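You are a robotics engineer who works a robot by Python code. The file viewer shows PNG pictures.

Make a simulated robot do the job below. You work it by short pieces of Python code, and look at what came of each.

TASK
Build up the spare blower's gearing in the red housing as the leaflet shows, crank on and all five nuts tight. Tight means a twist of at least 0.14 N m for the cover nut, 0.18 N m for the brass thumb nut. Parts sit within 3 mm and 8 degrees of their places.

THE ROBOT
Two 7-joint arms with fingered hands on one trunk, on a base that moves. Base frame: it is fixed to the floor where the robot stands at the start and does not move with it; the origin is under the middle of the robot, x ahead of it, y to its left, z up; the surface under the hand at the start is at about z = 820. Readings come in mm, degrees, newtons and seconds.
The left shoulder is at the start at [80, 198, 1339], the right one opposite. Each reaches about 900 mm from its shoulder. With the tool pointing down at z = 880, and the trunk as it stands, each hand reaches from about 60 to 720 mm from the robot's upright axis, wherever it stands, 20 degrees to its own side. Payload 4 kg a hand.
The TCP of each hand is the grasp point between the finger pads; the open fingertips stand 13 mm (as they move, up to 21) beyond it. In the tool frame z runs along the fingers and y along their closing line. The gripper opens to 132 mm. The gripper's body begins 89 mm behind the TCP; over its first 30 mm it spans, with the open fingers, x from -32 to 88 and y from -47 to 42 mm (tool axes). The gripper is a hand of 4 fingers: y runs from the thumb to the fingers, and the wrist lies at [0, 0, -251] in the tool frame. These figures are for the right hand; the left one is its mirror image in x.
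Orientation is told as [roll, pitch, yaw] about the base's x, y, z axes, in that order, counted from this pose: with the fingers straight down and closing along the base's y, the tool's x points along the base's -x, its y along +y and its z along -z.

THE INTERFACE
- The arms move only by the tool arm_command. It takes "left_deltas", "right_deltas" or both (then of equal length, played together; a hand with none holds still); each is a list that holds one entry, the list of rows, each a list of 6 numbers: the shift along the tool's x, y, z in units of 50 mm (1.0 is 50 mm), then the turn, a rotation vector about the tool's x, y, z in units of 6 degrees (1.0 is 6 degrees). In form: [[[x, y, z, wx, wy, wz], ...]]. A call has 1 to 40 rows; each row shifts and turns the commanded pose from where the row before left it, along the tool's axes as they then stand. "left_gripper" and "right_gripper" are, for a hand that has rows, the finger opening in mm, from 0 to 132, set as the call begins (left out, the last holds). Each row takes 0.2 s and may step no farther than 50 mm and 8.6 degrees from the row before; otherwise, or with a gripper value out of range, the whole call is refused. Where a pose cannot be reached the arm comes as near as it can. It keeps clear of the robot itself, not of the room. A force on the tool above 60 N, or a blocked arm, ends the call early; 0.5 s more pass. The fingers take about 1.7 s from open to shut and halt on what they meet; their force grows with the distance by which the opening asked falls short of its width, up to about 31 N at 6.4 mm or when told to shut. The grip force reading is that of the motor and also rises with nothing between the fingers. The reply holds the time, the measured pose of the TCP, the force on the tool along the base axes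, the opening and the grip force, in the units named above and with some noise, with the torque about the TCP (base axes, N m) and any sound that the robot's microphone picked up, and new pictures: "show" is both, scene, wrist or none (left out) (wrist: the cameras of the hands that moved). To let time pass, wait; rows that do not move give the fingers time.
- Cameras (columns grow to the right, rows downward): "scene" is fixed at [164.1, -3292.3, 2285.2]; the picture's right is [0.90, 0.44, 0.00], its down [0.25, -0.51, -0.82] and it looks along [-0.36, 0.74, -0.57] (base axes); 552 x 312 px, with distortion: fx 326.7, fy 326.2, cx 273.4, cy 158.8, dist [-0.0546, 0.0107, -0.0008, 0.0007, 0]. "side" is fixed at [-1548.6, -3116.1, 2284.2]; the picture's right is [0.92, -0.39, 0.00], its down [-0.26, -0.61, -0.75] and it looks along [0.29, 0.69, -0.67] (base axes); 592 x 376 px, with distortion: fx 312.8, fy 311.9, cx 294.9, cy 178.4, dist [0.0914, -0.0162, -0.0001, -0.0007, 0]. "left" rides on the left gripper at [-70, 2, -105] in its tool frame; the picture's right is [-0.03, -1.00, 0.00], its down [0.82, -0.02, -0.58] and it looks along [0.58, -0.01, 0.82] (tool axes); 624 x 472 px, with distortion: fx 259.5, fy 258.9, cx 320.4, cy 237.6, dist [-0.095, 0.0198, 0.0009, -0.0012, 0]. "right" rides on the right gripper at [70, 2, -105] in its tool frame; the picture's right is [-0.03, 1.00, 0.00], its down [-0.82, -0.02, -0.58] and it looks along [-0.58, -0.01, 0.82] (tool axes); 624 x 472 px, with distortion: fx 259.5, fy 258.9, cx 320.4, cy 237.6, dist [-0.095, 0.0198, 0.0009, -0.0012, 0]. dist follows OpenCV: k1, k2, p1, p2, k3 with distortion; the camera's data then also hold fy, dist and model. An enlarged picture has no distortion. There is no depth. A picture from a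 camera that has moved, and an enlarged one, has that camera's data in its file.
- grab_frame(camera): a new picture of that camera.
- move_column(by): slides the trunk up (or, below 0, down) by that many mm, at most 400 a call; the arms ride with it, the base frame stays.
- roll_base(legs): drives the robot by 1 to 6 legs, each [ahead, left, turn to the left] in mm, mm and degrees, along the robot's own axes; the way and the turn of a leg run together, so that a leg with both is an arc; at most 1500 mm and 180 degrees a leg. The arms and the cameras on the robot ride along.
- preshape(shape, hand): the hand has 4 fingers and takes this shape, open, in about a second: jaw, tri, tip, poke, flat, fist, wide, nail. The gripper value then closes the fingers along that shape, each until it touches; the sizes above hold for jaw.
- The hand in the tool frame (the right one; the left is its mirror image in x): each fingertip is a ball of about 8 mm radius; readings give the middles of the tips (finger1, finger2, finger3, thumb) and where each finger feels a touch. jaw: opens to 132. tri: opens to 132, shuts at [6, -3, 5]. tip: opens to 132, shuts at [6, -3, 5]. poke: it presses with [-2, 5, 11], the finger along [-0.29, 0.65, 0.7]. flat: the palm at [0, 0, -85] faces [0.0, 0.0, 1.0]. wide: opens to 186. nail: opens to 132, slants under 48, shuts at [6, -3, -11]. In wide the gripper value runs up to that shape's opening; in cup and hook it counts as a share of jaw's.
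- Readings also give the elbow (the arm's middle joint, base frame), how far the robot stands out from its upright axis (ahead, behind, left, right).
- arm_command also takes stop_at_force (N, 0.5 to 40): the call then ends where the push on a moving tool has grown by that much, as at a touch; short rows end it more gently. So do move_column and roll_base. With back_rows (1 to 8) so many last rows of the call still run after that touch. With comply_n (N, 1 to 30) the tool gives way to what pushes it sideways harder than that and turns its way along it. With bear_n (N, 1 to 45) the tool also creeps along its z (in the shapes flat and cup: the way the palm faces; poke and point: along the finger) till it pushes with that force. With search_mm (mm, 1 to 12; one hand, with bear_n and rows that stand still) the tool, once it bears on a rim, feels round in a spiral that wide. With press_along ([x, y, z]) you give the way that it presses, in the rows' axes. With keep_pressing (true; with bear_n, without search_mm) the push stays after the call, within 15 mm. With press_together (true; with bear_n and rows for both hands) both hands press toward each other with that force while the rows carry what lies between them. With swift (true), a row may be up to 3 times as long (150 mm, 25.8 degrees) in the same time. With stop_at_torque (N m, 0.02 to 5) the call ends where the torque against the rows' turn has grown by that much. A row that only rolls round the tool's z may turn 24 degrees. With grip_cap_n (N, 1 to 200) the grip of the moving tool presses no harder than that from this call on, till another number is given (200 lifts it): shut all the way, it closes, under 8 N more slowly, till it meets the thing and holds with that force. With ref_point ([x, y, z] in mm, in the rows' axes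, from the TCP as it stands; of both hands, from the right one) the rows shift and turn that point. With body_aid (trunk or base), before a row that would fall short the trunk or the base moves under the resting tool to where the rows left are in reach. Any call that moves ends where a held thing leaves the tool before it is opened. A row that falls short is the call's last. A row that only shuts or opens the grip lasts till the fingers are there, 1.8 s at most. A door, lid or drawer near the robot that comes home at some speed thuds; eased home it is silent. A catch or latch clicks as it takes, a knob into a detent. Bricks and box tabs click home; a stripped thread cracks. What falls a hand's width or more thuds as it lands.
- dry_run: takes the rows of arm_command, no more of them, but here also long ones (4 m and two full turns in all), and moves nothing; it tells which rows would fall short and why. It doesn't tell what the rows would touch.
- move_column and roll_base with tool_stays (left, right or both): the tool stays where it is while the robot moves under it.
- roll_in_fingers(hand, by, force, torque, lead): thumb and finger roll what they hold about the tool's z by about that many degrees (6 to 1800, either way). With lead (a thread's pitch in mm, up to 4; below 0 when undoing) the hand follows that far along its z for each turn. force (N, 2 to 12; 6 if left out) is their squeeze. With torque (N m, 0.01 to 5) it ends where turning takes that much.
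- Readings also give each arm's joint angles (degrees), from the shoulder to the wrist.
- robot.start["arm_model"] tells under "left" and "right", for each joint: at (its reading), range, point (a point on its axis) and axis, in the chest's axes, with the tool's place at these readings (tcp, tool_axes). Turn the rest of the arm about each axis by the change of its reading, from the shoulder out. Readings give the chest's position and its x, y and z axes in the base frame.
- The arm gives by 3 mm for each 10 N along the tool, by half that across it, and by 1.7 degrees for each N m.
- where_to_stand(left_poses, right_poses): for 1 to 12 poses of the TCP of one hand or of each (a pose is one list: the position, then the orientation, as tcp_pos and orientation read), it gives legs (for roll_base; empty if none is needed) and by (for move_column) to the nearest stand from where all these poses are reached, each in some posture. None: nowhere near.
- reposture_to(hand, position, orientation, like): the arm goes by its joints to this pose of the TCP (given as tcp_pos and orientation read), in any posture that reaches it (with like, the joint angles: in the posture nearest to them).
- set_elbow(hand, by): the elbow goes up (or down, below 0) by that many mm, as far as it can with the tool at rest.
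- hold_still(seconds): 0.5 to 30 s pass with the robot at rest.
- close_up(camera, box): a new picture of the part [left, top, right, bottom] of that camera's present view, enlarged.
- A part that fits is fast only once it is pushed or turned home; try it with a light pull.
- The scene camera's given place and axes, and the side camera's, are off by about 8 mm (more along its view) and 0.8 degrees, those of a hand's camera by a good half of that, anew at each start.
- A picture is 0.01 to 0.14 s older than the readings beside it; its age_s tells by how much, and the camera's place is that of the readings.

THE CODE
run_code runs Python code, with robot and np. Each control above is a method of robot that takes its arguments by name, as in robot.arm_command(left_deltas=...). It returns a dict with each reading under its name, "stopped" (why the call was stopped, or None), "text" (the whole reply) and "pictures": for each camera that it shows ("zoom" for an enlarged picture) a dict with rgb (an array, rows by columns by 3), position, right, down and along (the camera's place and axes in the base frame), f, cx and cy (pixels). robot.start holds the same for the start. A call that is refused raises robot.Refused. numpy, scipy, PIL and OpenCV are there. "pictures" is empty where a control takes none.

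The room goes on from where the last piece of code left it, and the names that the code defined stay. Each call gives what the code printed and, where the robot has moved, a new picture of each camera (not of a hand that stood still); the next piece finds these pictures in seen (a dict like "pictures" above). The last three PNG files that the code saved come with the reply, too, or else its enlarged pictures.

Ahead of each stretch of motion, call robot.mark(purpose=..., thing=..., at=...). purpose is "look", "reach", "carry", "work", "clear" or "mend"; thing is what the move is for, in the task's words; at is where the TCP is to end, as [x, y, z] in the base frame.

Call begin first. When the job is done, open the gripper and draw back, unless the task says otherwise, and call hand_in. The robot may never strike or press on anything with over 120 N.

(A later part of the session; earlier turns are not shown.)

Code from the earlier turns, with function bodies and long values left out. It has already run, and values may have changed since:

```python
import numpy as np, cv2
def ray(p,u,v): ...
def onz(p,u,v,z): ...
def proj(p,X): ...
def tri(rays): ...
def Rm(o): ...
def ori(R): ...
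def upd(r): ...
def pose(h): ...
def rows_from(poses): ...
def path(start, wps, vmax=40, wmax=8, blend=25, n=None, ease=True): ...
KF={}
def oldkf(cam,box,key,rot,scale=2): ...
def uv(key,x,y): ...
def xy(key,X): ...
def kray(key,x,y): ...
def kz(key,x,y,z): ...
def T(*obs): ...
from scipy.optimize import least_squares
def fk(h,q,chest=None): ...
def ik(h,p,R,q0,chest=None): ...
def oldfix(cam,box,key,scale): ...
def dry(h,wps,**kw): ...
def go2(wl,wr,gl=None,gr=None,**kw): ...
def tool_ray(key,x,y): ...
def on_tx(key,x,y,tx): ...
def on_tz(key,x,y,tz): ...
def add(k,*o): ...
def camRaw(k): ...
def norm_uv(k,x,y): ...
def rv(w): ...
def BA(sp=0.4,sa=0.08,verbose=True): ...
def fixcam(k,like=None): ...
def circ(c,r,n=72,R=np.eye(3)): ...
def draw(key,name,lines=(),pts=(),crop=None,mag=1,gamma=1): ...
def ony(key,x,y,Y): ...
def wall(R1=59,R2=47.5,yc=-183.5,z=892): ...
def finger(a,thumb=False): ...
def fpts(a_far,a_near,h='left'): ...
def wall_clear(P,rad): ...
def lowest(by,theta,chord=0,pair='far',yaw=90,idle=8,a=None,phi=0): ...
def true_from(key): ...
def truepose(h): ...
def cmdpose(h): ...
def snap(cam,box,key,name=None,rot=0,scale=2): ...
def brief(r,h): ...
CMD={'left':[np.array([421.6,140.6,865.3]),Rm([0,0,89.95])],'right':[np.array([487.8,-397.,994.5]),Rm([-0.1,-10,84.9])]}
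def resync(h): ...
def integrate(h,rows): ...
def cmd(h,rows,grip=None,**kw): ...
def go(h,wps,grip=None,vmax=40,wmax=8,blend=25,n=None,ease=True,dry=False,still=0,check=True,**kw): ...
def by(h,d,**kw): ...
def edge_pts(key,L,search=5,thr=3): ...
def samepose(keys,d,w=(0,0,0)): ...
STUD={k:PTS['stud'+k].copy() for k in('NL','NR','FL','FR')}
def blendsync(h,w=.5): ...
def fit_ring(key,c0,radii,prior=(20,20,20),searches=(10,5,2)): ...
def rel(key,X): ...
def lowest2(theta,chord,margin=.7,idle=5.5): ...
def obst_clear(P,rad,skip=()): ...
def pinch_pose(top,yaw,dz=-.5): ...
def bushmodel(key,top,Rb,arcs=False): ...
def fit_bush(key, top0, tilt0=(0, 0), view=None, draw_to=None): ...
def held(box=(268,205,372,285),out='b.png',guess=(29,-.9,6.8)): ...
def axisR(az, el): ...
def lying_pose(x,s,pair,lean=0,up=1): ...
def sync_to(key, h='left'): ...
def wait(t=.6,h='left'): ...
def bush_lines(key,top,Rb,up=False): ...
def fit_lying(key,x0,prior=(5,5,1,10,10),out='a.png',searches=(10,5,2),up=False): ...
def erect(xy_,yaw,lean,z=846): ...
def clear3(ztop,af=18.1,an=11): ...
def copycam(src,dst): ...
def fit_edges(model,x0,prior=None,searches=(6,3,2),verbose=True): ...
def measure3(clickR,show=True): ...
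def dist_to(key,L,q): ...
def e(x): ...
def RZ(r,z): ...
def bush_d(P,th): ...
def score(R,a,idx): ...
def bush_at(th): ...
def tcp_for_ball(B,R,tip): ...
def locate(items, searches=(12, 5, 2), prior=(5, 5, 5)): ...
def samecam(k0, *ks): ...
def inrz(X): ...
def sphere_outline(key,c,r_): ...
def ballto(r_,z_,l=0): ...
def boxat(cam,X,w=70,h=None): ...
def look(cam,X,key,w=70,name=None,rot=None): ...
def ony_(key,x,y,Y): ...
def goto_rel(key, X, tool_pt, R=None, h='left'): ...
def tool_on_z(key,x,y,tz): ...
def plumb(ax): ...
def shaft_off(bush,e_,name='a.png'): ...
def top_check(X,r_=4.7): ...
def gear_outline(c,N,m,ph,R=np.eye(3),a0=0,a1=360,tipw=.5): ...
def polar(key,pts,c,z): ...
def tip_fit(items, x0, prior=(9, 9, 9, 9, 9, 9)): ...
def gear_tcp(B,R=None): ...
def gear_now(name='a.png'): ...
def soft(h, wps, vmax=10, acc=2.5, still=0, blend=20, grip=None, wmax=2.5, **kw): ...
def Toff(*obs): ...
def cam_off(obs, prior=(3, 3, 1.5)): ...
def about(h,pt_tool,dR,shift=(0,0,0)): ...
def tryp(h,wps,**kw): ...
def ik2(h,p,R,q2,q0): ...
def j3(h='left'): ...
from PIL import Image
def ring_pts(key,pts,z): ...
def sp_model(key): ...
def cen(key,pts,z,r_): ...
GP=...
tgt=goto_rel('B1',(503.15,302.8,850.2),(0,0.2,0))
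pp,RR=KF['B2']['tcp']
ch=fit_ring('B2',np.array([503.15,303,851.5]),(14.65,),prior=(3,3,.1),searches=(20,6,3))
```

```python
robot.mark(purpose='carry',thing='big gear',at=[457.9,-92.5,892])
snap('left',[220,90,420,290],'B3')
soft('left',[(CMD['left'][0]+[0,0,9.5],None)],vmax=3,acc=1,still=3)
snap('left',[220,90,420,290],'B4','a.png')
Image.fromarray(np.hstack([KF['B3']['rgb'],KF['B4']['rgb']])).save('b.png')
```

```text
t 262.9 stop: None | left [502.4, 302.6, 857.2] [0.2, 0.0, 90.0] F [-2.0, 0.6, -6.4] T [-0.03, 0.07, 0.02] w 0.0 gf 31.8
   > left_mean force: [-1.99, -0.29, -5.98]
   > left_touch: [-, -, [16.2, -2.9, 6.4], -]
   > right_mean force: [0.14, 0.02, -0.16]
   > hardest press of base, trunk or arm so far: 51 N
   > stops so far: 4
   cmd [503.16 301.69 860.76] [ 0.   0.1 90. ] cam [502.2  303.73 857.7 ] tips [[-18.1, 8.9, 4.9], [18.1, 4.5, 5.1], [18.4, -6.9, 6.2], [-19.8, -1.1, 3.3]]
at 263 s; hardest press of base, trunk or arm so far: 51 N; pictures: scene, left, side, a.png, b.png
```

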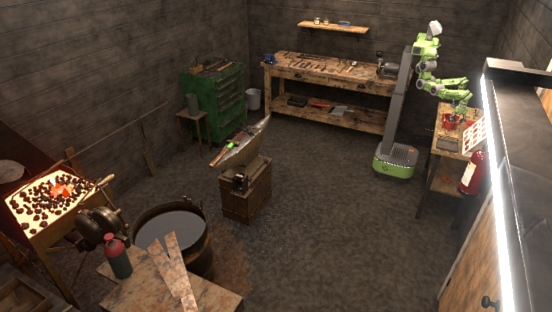

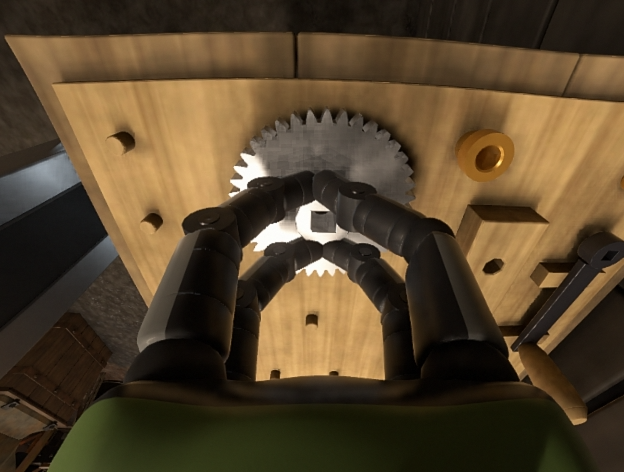

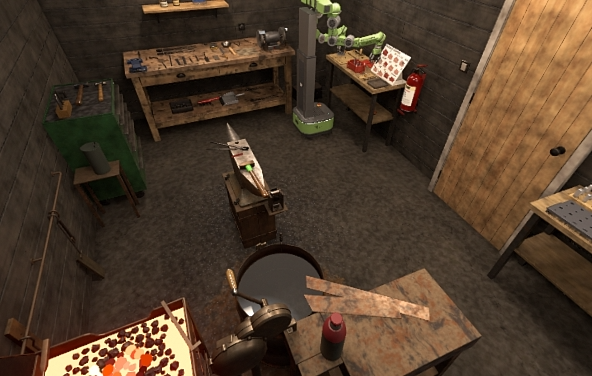

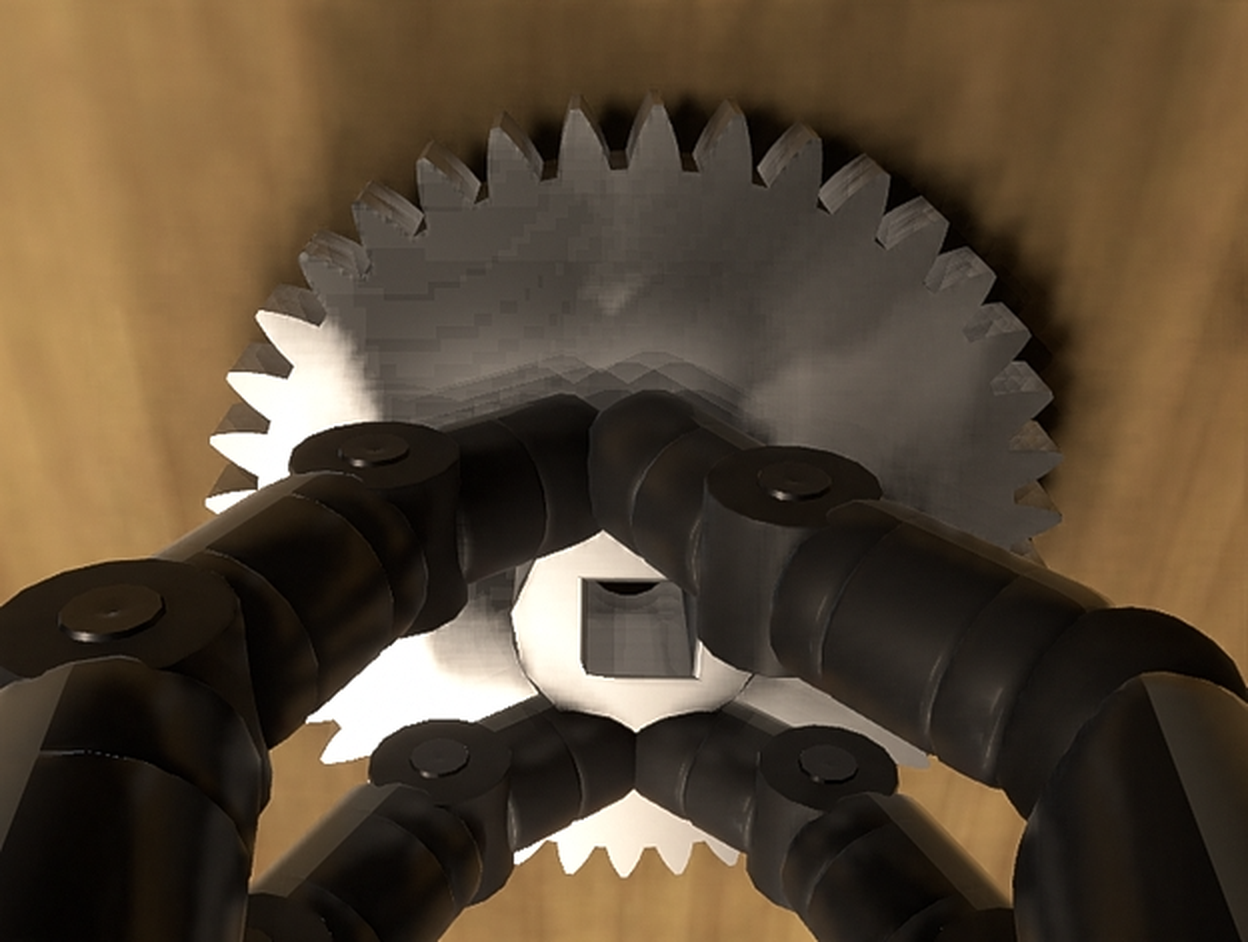

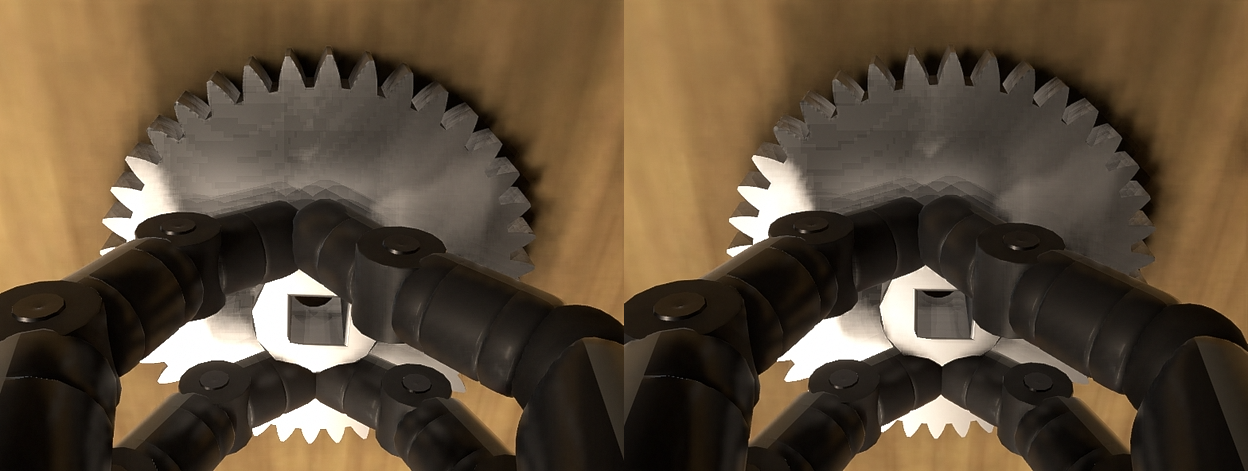

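```python
def gear_tool(key,pts,sq,x0):
    # pose of the big gear (disc top centre, tilt x,y, yaw) from tooth tips and the square's corners
    def e(x):
        Rg=rv([x[3],x[4],0]);out=[]
        a=np.radians(x[5]+9*np.arange(40));Q=xy(key,x[:3]+np.c_[52.5*np.cos(a),52.5*np.sin(a),0*a]@Rg.T)
        for q in pts: j=np.argmin(np.linalg.norm(Q-q,axis=1));out+=list((Q[j]-q)/2)
        a=np.radians(x[5]+45+90*np.arange(4));Q=xy(key,x[:3]+np.c_[9.6*np.cos(a),9.6*np.sin(a),0*a+14.0]@Rg.T)
        for q in sq: j=np.argmin(np.linalg.norm(Q-q,axis=1));out+=list((Q[j]-q)/2)
        return np.r_[out,(x-x0)/9]
    s=least_squares(e,x0,loss='soft_l1');pp,RR=KF[key]['tcp']
    print('   fit',s.x,'rms',(2*np.sqrt(np.mean(s.fun[:-6]**2))).round(1),'tool',RR.T@(s.x[:3]-pp));return s.x
GP4=np.array([(206,503),(209,440),(226,376),(256,314),(299,256),(353,203),(418,160),(491,127),(570,108),(652,102),(736,111),(816,135),(888,174),(949,221),(998,278),(1033,336),(1055,398),(1063,459),(1063,519),(306,720),(324,762),(570,874),(624,878),(679,875)],float)
pp,RR=KF['B4']['tcp']
xg=gear_tool('B4',GP4,[(580,577),(699,680)],np.r_[pp+[1,0,-15],0,0,0])
r=wait(1.0)
snap('left',[220,90,420,290],'B5','a.png')
import cv2
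def track(k0,k1,pts):
    g=lambda k:cv2.cvtColor(KF[k]['rgb'],cv2.COLOR_RGB2GRAY)
    p0=((np.array(pts,np.float32)+.5)/2-.5).reshape(-1,1,2)
    p1,st,er=cv2.calcOpticalFlowPyrLK(g(k0),g(k1),p0,None,winSize=(21,21),maxLevel=2)
    return (p1.reshape(-1,2)+.5)*2-.5
q=track('B4','B5',list(GP4)+[(580,577),(699,680)]);print((q[-8:]-np.r_[GP4,[(580,577),(699,680)]][-8:]).round(1))
xg=gear_tool('B5',q[:-2],q[-2:],xg)
```

```text
fit [503.26 303.6  841.3   -0.55   0.53  -0.3 ] rms 3.3 tool [ 0.16 -1.11 16.4 ]
t 263.9 stop: None | left [502.4, 302.6, 857.3] [0.1, 0.0, 90.0] F [-2.9, -0.9, -7.2] T [0.01, 0.04, 0.0] w 0.0 gf 30.5
   > left_mean force: [-2.46, -0.95, -6.62]
   > right_mean force: [0.26, -0.25, 0.05]
   > hardest press of base, trunk or arm so far: 51 N
   > stops so far: 4
   tips [[-18.1, 8.9, 4.9], [18.1, 4.5, 5.1], [18.4, -6.9, 6.2], [-19.8, -1.1, 3.3]]
[[ 0.1 -5.5]
 [-5.   3.6]
 [ 3.1  3. ]
 [ 4.3  0.5]
 [ 4.3 -0. ]
 [ 4.1 -0.7]
 [ 0.1 -0.4]
 [ 0.9 -0.5]]
   fit [503.22 303.7  841.49  -0.6    0.64   0.32] rms 2.4 tool [ 0.02 -1.15 16.32]
at 264 s; hardest press of base, trunk or arm so far: 51 N; pictures: scene, side, a.png
```

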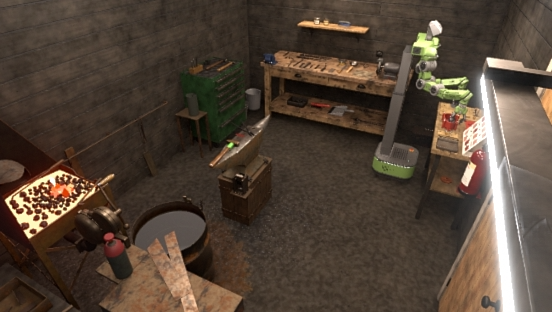

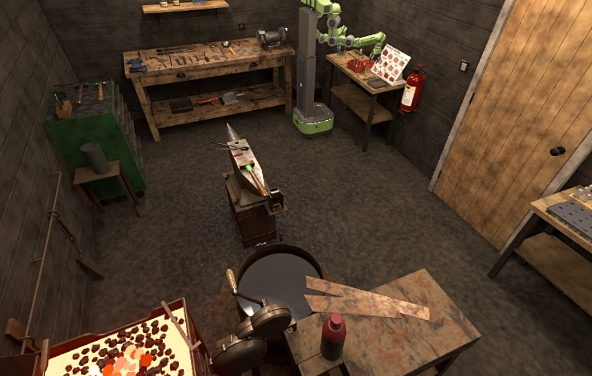

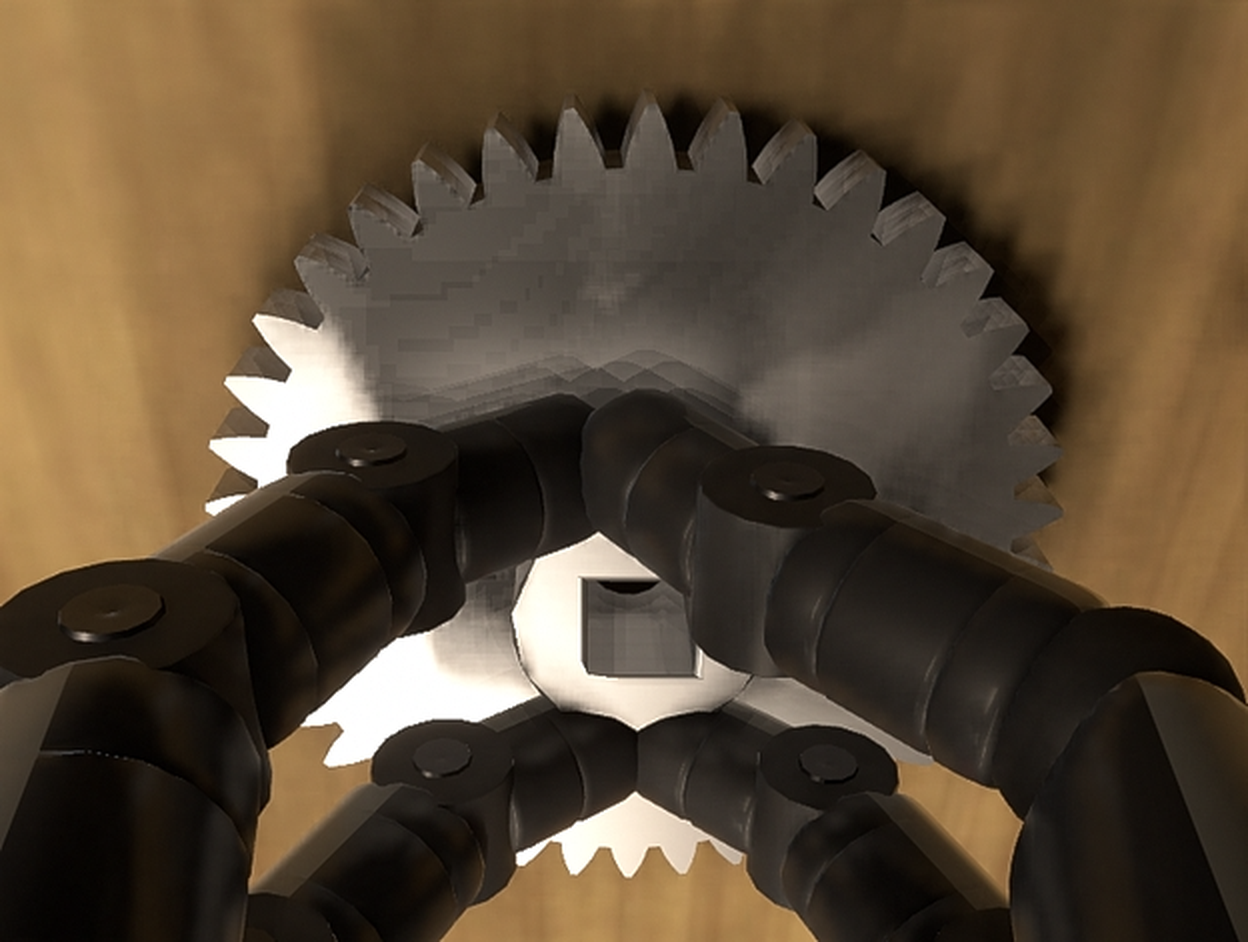

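```python
r=wait(2.0)
snap('left',[220,90,420,290],'B6','a.png')
q2=track('B5','B6',q);print((q2[-8:]-q[-8:]).round(1))
xg=gear_tool('B6',q2[:-2],q2[-2:],xg)
```

```text
t 265.9 stop: None | left [502.4, 302.6, 857.3] [0.1, 0.0, 90.0] F [-2.9, -1.7, -6.7] T [-0.04, 0.07, -0.01] w 0.0 gf 31.0
   > left_mean force: [-2.36, -1.03, -6.72]
   > right_mean force: [-0.08, 0.05, -0.18]
   > hardest press of base, trunk or arm so far: 51 N
   > stops so far: 4
   tips [[-18.1, 8.9, 4.9], [18.1, 4.5, 5.1], [18.4, -6.9, 6.2], [-19.8, -1.1, 3.3]]
[[-2.  -1.9]
 [-0.8  0.5]
 [-0.3  0.5]
 [ 0.   0.5]
 [ 0.2  0.4]
 [ 0.4  0.8]
 [ 0.3  0.3]
 [ 0.1 -0.1]]
   fit [503.23 303.73 841.55  -0.66   0.74   0.34] rms 2.5 tool [-0.   -1.14 16.27]
at 266 s; hardest press of base, trunk or arm so far: 51 N; pictures: scene, side, a.png
```

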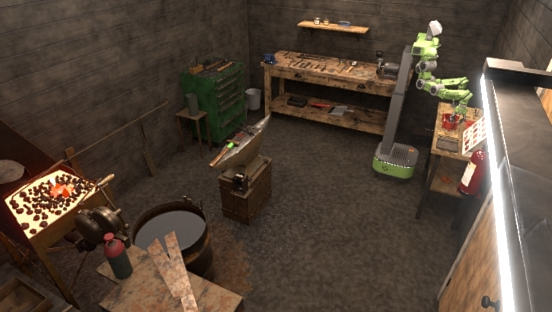

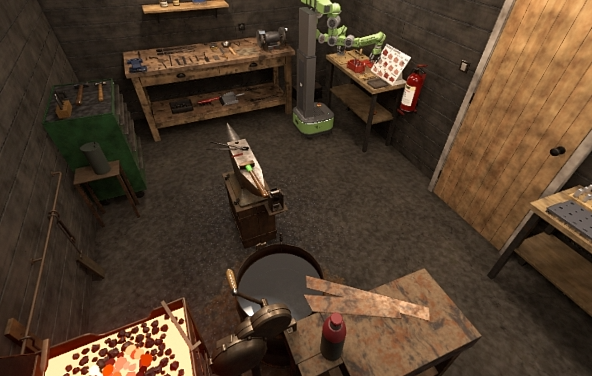

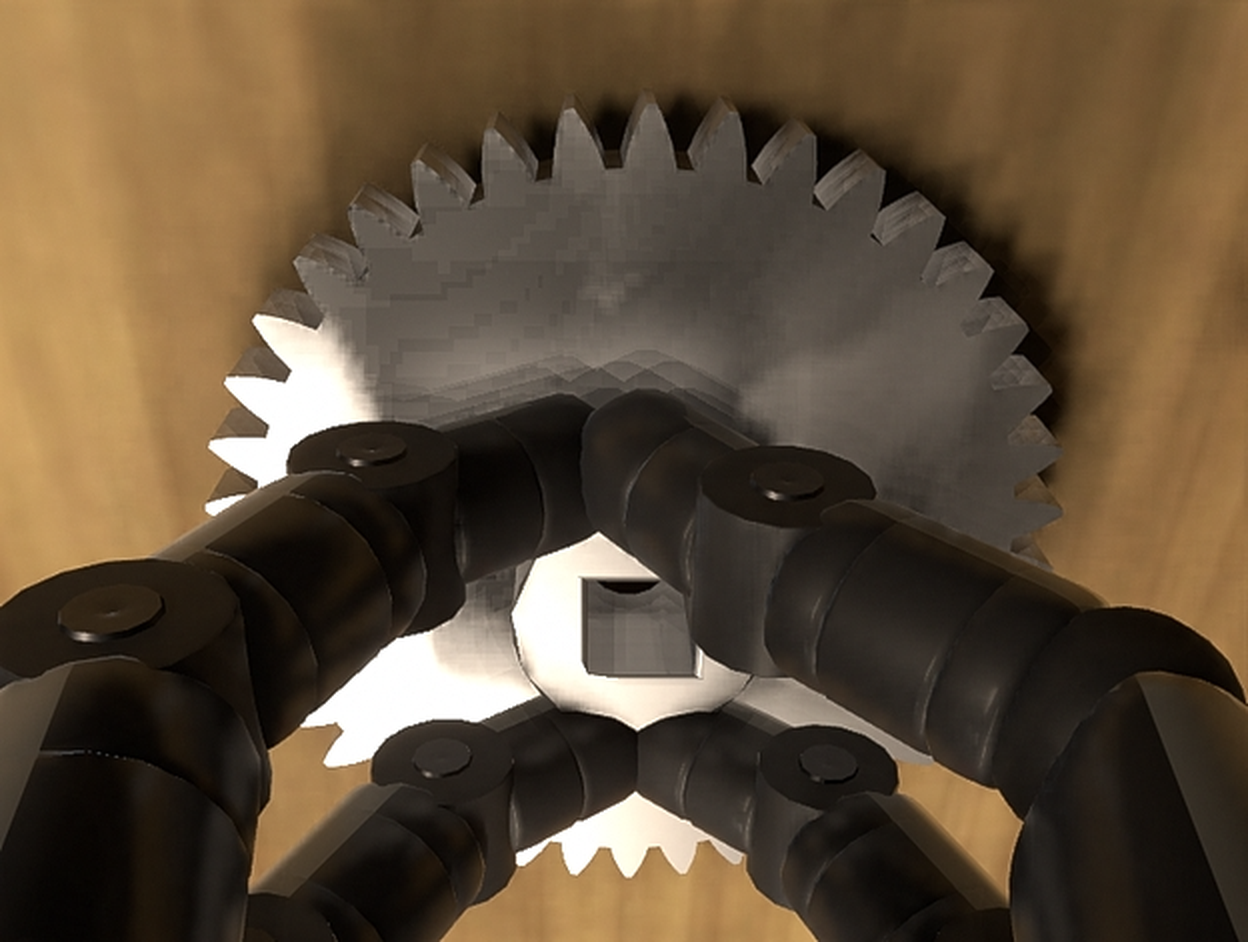

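```python
W=[((502.2,301.3,876),None),((498,280,880),None),((470,90,882),None)]
soft('left',W,vmax=11,acc=1.8,blend=8)
snap('left',[220,90,420,290],'B7','a.png')
q3=track('B6','B7',q2);print((q3[-8:]-q2[-8:]).round(1))
pp,RR=KF['B7']['tcp']
xg=gear_tool('B7',q3[:-2],q3[-2:],np.r_[pp+[1,0,-16],0,0,0])
```

```text
t 271.5 stop: None | left [470.3, 91.5, 879.3] [0.1, -0.1, 90.0] F [0.0, -0.2, -5.7] T [0.01, -0.04, -0.02] w 0.0 gf 31.3
   > hardest press of base, trunk or arm so far: 51 N
   > stops so far: 4
   cmd [470.  90. 882.] [ 0.   0.1 90. ] cam [469.91  90.43 880.3 ] tips [[-18.1, 8.9, 4.9], [18.5, 3.2, 5.5], [18.4, -6.9, 6.2], [-20.2, 0.5, 3.3]]
[[-2.5 -4.4]
 [-1.6  1.9]
 [ 2.6  2.8]
 [ 3.3  1.3]
 [ 3.   0.5]
 [-1.2 -7. ]
 [ 6.8 -4.9]
 [ 3.7  2.7]]
   fit [471.27  89.54 862.17  -1.69   1.41   0.16] rms 42.6 tool [ 0.92 -1.39 18.13]
at 271 s; hardest press of base, trunk or arm so far: 51 N; pictures: scene, left, side, a.png
```

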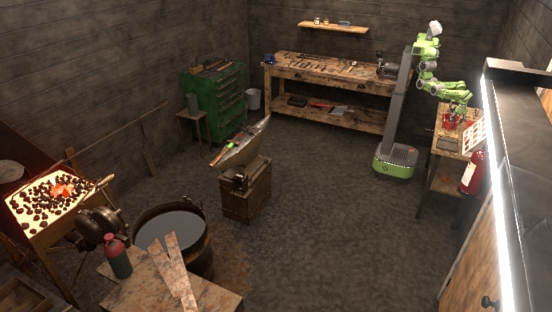

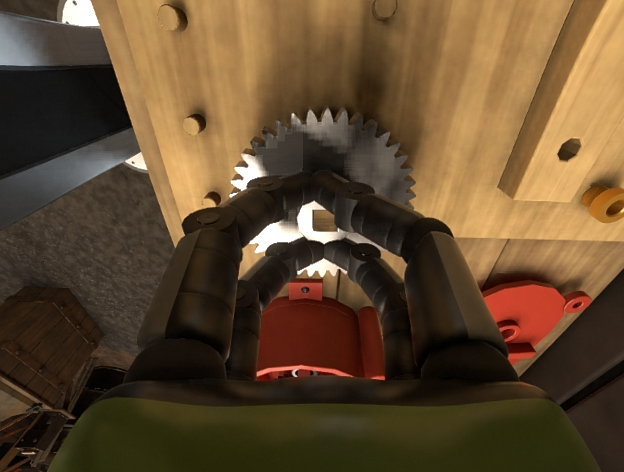

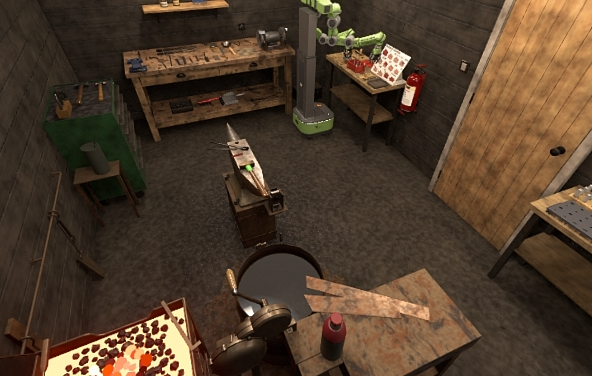

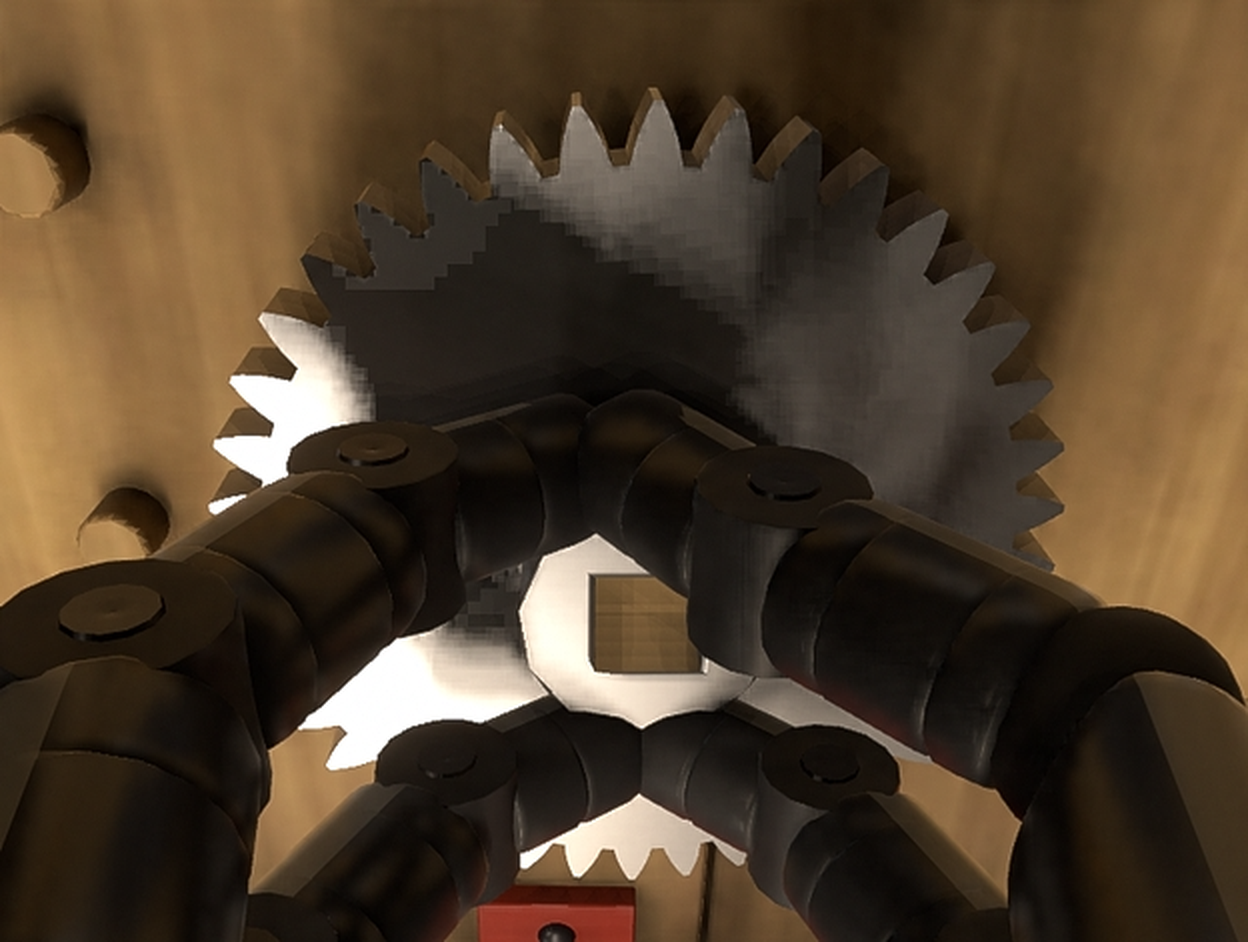

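```python
GP7=np.array([(208,507),(213,443),(229,379),(259,316),(301,257),(355,204),(420,160),(495,127),(575,107),(657,100),(741,110),(820,133),(889,168),(948,214),(996,266),(1031,325),(1054,386),(1064,447),(1064,508),(1055,566),(300,727),(329,767),(578,877),(631,878),(685,874)],float)
xg=gear_tool('B7',GP7,[(588,573),(707,674)],np.r_[pp+[1,0,-16],0,0,0])
```

```text
fit [471.66  90.43 863.42  -1.15   2.26   0.08] rms 1.8 tool [ 0.02 -1.78 16.88]
at 271 s; hardest press of base, trunk or arm so far: 51 N; pictures: none, as the robot has not moved
```

```python
def in_tool(key,x):
    pp,RR=KF[key]['tcp'];Rg=rv([x[3],x[4],0])@rv([0,0,x[5]]);return RR.T@(x[:3]-pp),RR.T@Rg
gt,gR=in_tool('B7',xg)
Rn=rv([0,0,0.0])@gR.T   # hand orientation that makes the gear level with yaw 0
print(ori(Rn))
tp=np.array([458.2,-92.4,937+4.5+9.5+2])-Rn@gt;print(tp)
W=[((463,38,925),None),((459,-15,975),Rn),((tp[0],tp[1]+12,975),Rn),(tp,Rn)]
soft('left',W,vmax=10,acc=1.6,blend=14,still=2)
snap('left',[220,90,420,290],'B8','a.png')
look('right',(457.9,-92,945),'R6',w=130,name='b.png')
```

```text
[-2.17 -1.22 90.13]
[455.79 -92.74 969.8 ]
t 277.6 stop: None | left [455.4, -93.2, 967.5] [-2.1, -1.5, 90.1] F [1.1, 0.2, -6.2] T [-0.01, -0.01, -0.03] w 0.0 gf 31.3
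   > left_mean force: [-0.29, -0.43, -5.79]
   > right_mean force: [-0.12, -0.27, -0.1]
   > hardest press of base, trunk or arm so far: 51 N
   > stops so far: 4
   cmd [455.79 -92.74 969.8 ] [-2.17 -1.22 90.13] cam [456.12 -91.72 967.4 ] tips [[-18.1, 8.9, 4.9], [18.5, 3.2, 5.5], [18.4, -6.9, 6.2], [-20.2, 0.5, 3.3]]
at 278 s; hardest press of base, trunk or arm so far: 51 N; pictures: scene, left, side, a.png, b.png
```

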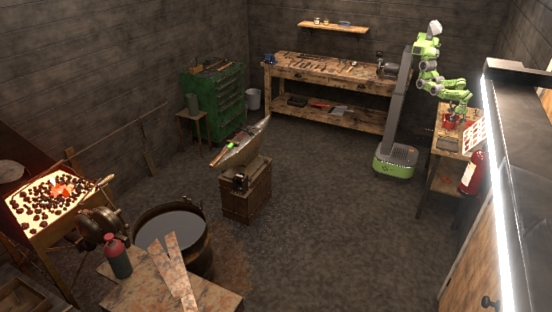

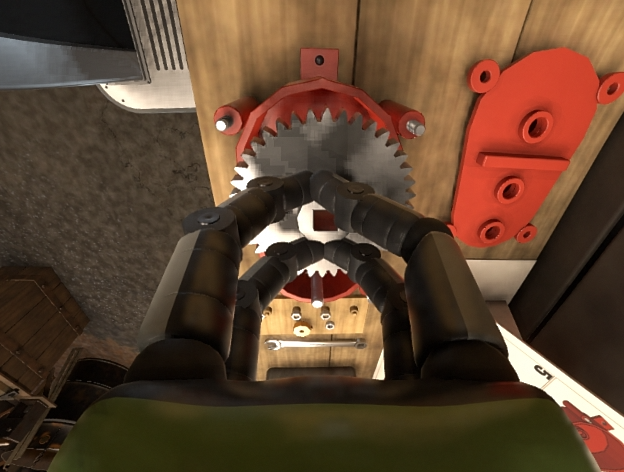

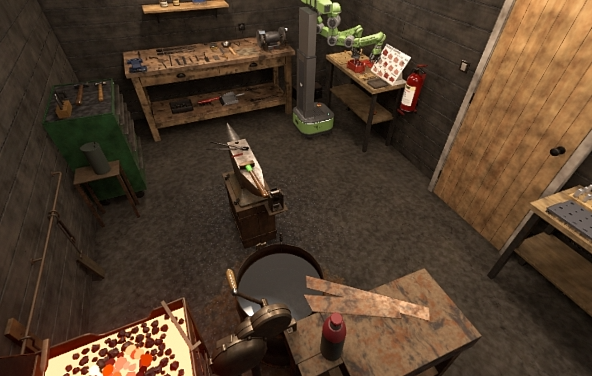

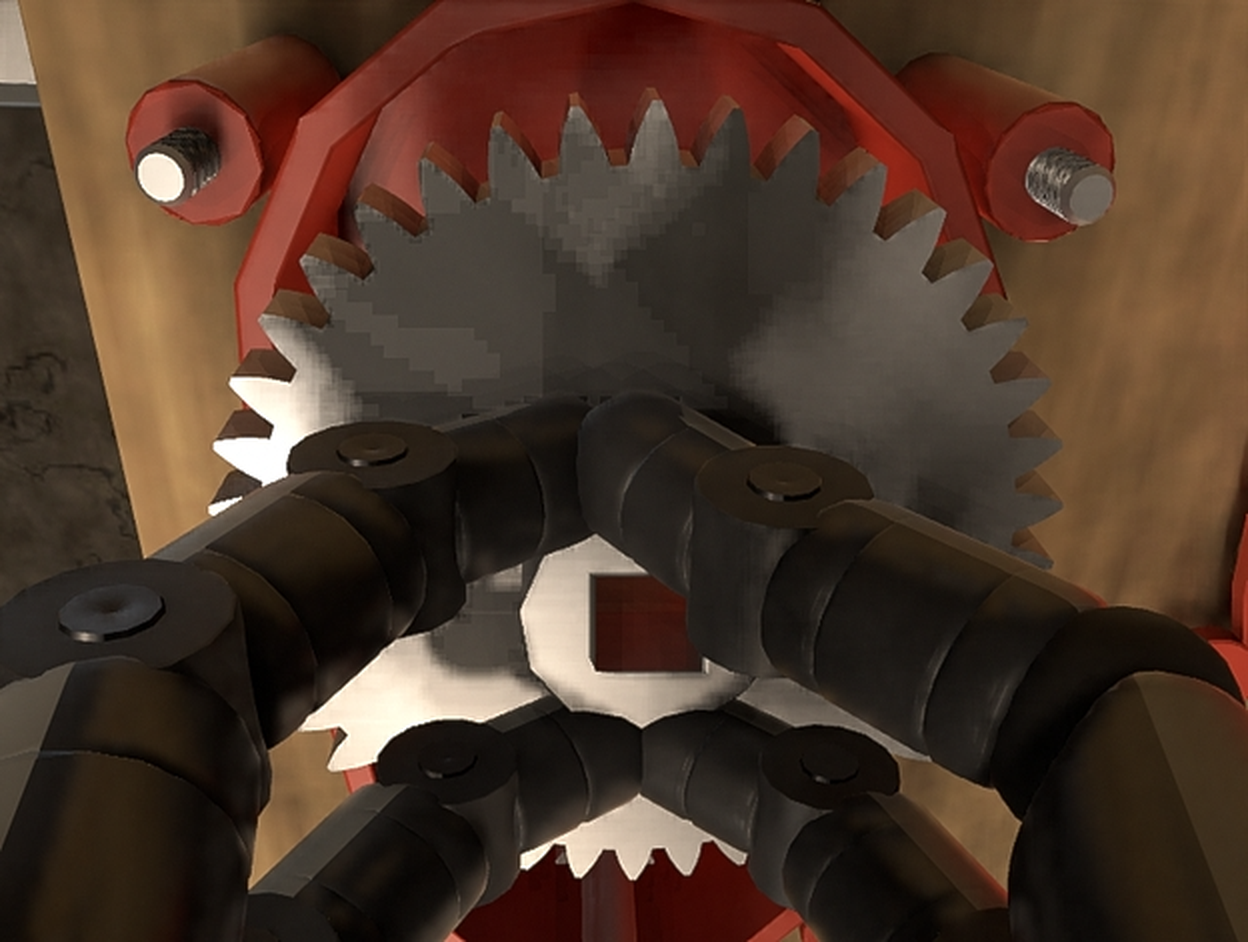

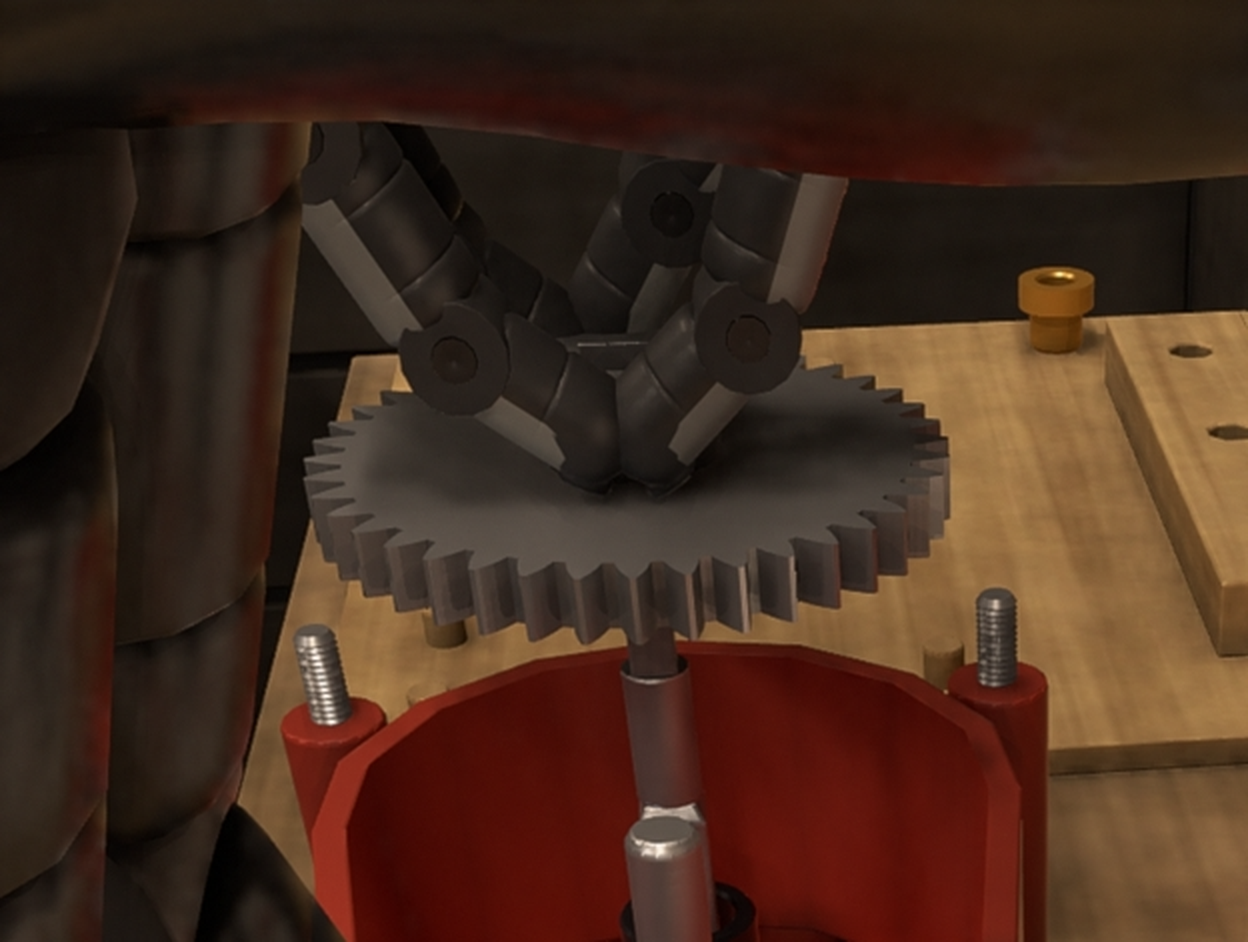

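```python
pp,RR=KF['B8']['tcp']
GP8=np.array([(208,509),(213,445),(229,381),(259,317),(301,257),(355,204),(420,160),(495,127),(575,107),(657,100),(741,110),(820,133),(888,167),(947,213),(994,265),(1029,323),(1053,384),(1063,445),(1063,506),(1054,565),(300,729),(329,769),(579,879),(633,879),(687,875)],float)
xg=gear_tool('B8',GP8,[(588,572),(707,673)],np.r_[pp+[1,0,-16],0,0,0])
print(STUD)
a=kz('B8',161,178,909.4);b=kz('B8',1092,196,909.4);print(a,b,(a+b)/2)
a=kz('B8',194,152,892);b=kz('B8',1050,171,892);print(a,b,(a+b)/2)
# right camera: gear's x against the shaft
print(ony_('R6',303,470,-92.4),ony_('R6',950,452,-92.4),ony_('R6',654,668,-92.4),ony_('R6',648,625,-92.4),ony_('R6',313,633,-55.8),ony_('R6',996,596,-55.8))
```

```text
fit [458.54 -91.27 950.54   0.1    0.52   0.26] rms 1.8 tool [ 0.05 -1.82 16.94]
{'NL': array([394.18, -55.73, 908.83]), 'NR': array([ 404.34, -216.12,  909.39]), 'FL': array([521.81, -55.93, 909.16]), 'FR': array([ 511.74, -216.17,  909.51])}
[395.07 -54.62 909.4 ] [522.03 -54.67 909.4 ] [458.55 -54.64 909.4 ]
[394.99 -54.3  892.  ] [522.1  -54.57 892.  ] [458.55 -54.43 892.  ]
[406.34 -92.4  951.04] [511.34 -92.4  949.27] [458.56 -92.4  915.37] [458.42 -92.4  922.97] [395.14 -55.8  909.22] [522.53 -55.8  909.65]
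at 278 s; hardest press of base, trunk or arm so far: 51 N; pictures: none, as the robot has not moved
```

```python
p0=CMD['left'][0].copy()
soft('left',[(p0+[-.35,0,-23],None)],vmax=5,acc=1.6,stop_at_force=3)
snap('left',[220,90,420,290],'B8')
snap('left',[295,195,355,255],'B9','a.png')
look('right',(457.9,-92,920),'R6',w=130,name='b.png')
```

```text
t 280.1 stop: None | left [455.8, -92.4, 946.5] [-2.1, -1.5, 90.1] F [0.0, -0.1, -4.9] T [-0.02, 0.0, 0.0] w 0.0 gf 31.1
   > hardest press of base, trunk or arm so far: 51 N
   > stops so far: 4
   cmd [455.44 -92.74 946.8 ] [-2.17 -1.22 90.13] cam [456.87 -92.52 945.2 ] tips [[-18.1, 8.9, 4.9], [18.5, 3.2, 5.5], [18.4, -6.9, 6.2], [-19.4, 0.3, 1.6]]
at 280 s; hardest press of base, trunk or arm so far: 51 N; pictures: scene, left, side, a.png, b.png
```

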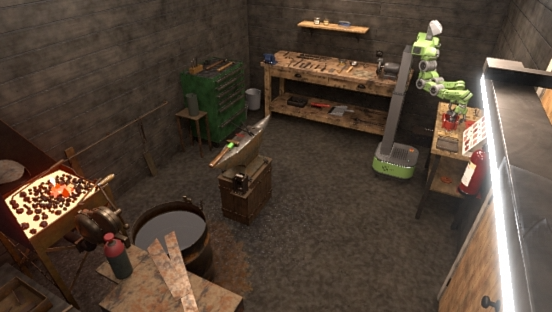

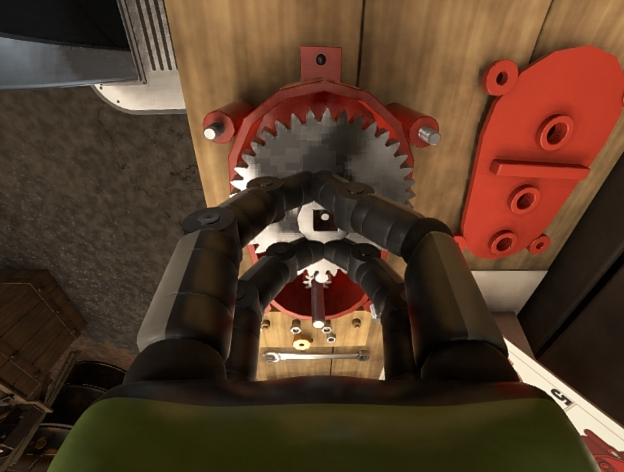

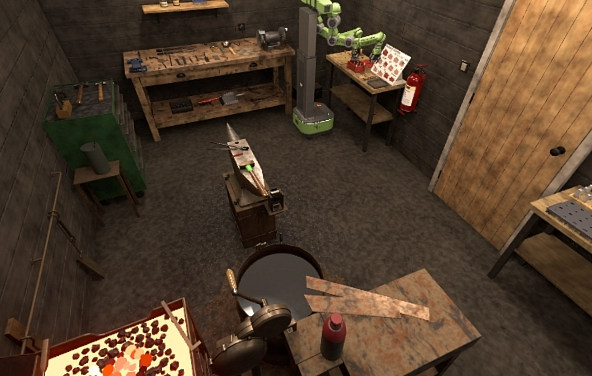

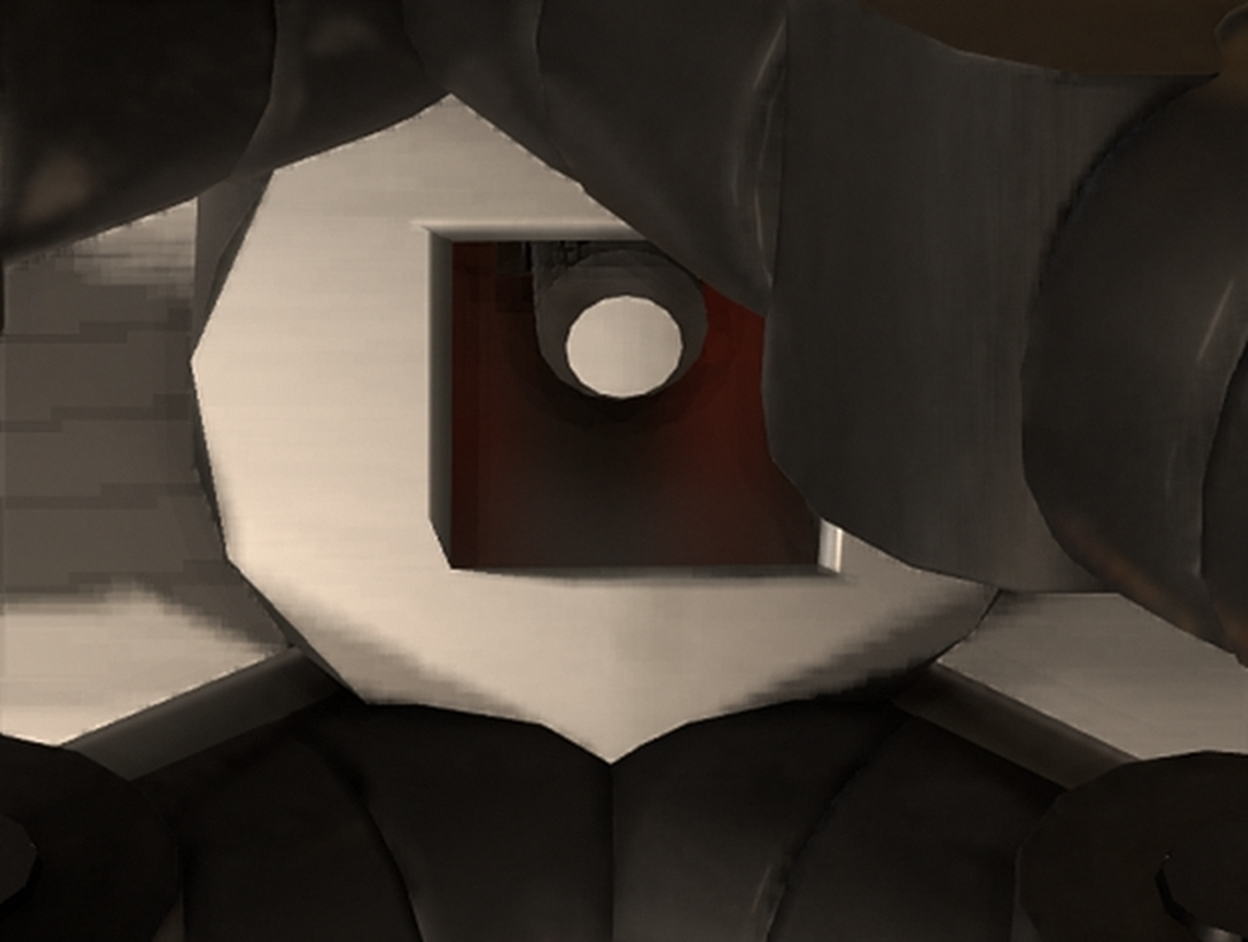

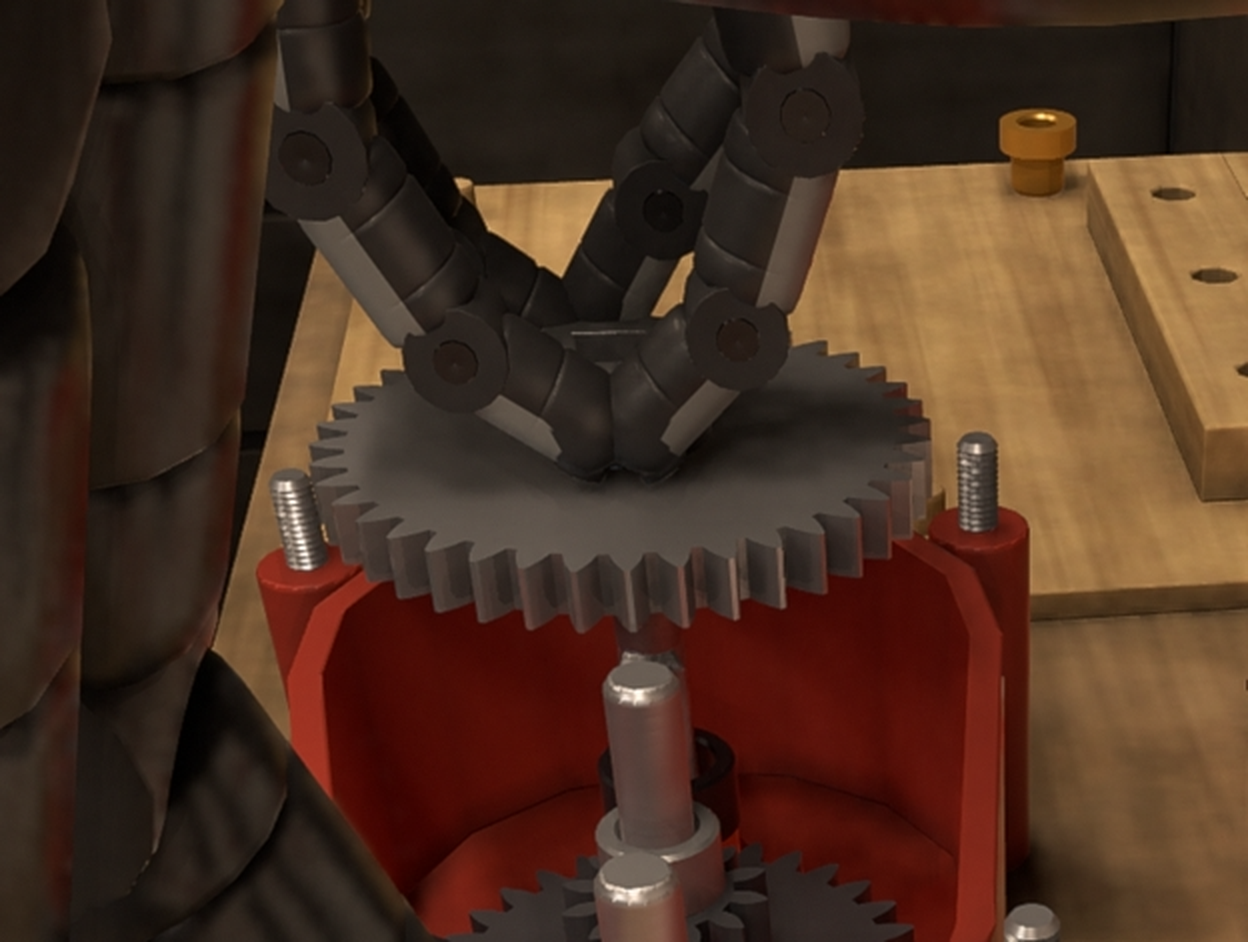

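```python
pp,RR=KF['B9']['tcp']
zt=(pp+RR@gt)[2]+14.2;print('hub top',zt)
A=[kz('B9',*q,zt-.6) for q in [(453,241),(452,568),(820,566)]];print(A,(A[0]+A[2])/2)
print('hub',ring_pts('B9',[(273,171),(191,361),(228,557),(1000,592)],zt))
print('shaft top',kz('B9',624,347,937))
print('gear centre',pp+RR@gt)
```

```text
hub top 942.5997552083692
[array([453.14, -85.84, 942.  ]), array([453.26, -98.49, 942.  ]), array([465.91, -98.43, 942.  ])] [459.52 -92.13 942.  ]
hub (array([459.25, -91.82,  14.79]), np.float64(0.011806684817802449))
shaft top [459.23 -92.66 937.  ]
gear centre [459.25 -92.04 928.4 ]
at 280 s; hardest press of base, trunk or arm so far: 51 N; pictures: none, as the robot has not moved
```

```python
p0=CMD['left'][0].copy()
go('left',[(p0+[-.3,-.4,-2.5],None),(p0+[-.5,-.4,-25],None)],vmax=4,blend=1,stop_at_force=3)
snap('left',[220,90,420,290],'B8','a.png')
look('right',(457.9,-135,890),'R6',w=70,name='b.png')
```

```text
t 282.0 stop: None | left [454.6, -93.0, 920.1] [-2.2, -1.6, 90.2] F [0.2, 0.0, -7.1] T [-0.02, 0.0, -0.03] w 0.0 gf 30.9
   > hardest press of base, trunk or arm so far: 51 N
   > stops so far: 4
   cmd [454.94 -93.14 921.8 ] [-2.17 -1.22 90.13] cam [454.54 -93.06 920.73] tips [[-18.1, 8.9, 4.9], [18.5, 3.2, 5.5], [18.4, -6.9, 6.2], [-19.4, 0.3, 1.6]]
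at 282 s; hardest press of base, trunk or arm so far: 51 N; pictures: scene, left, side, a.png, b.png
```

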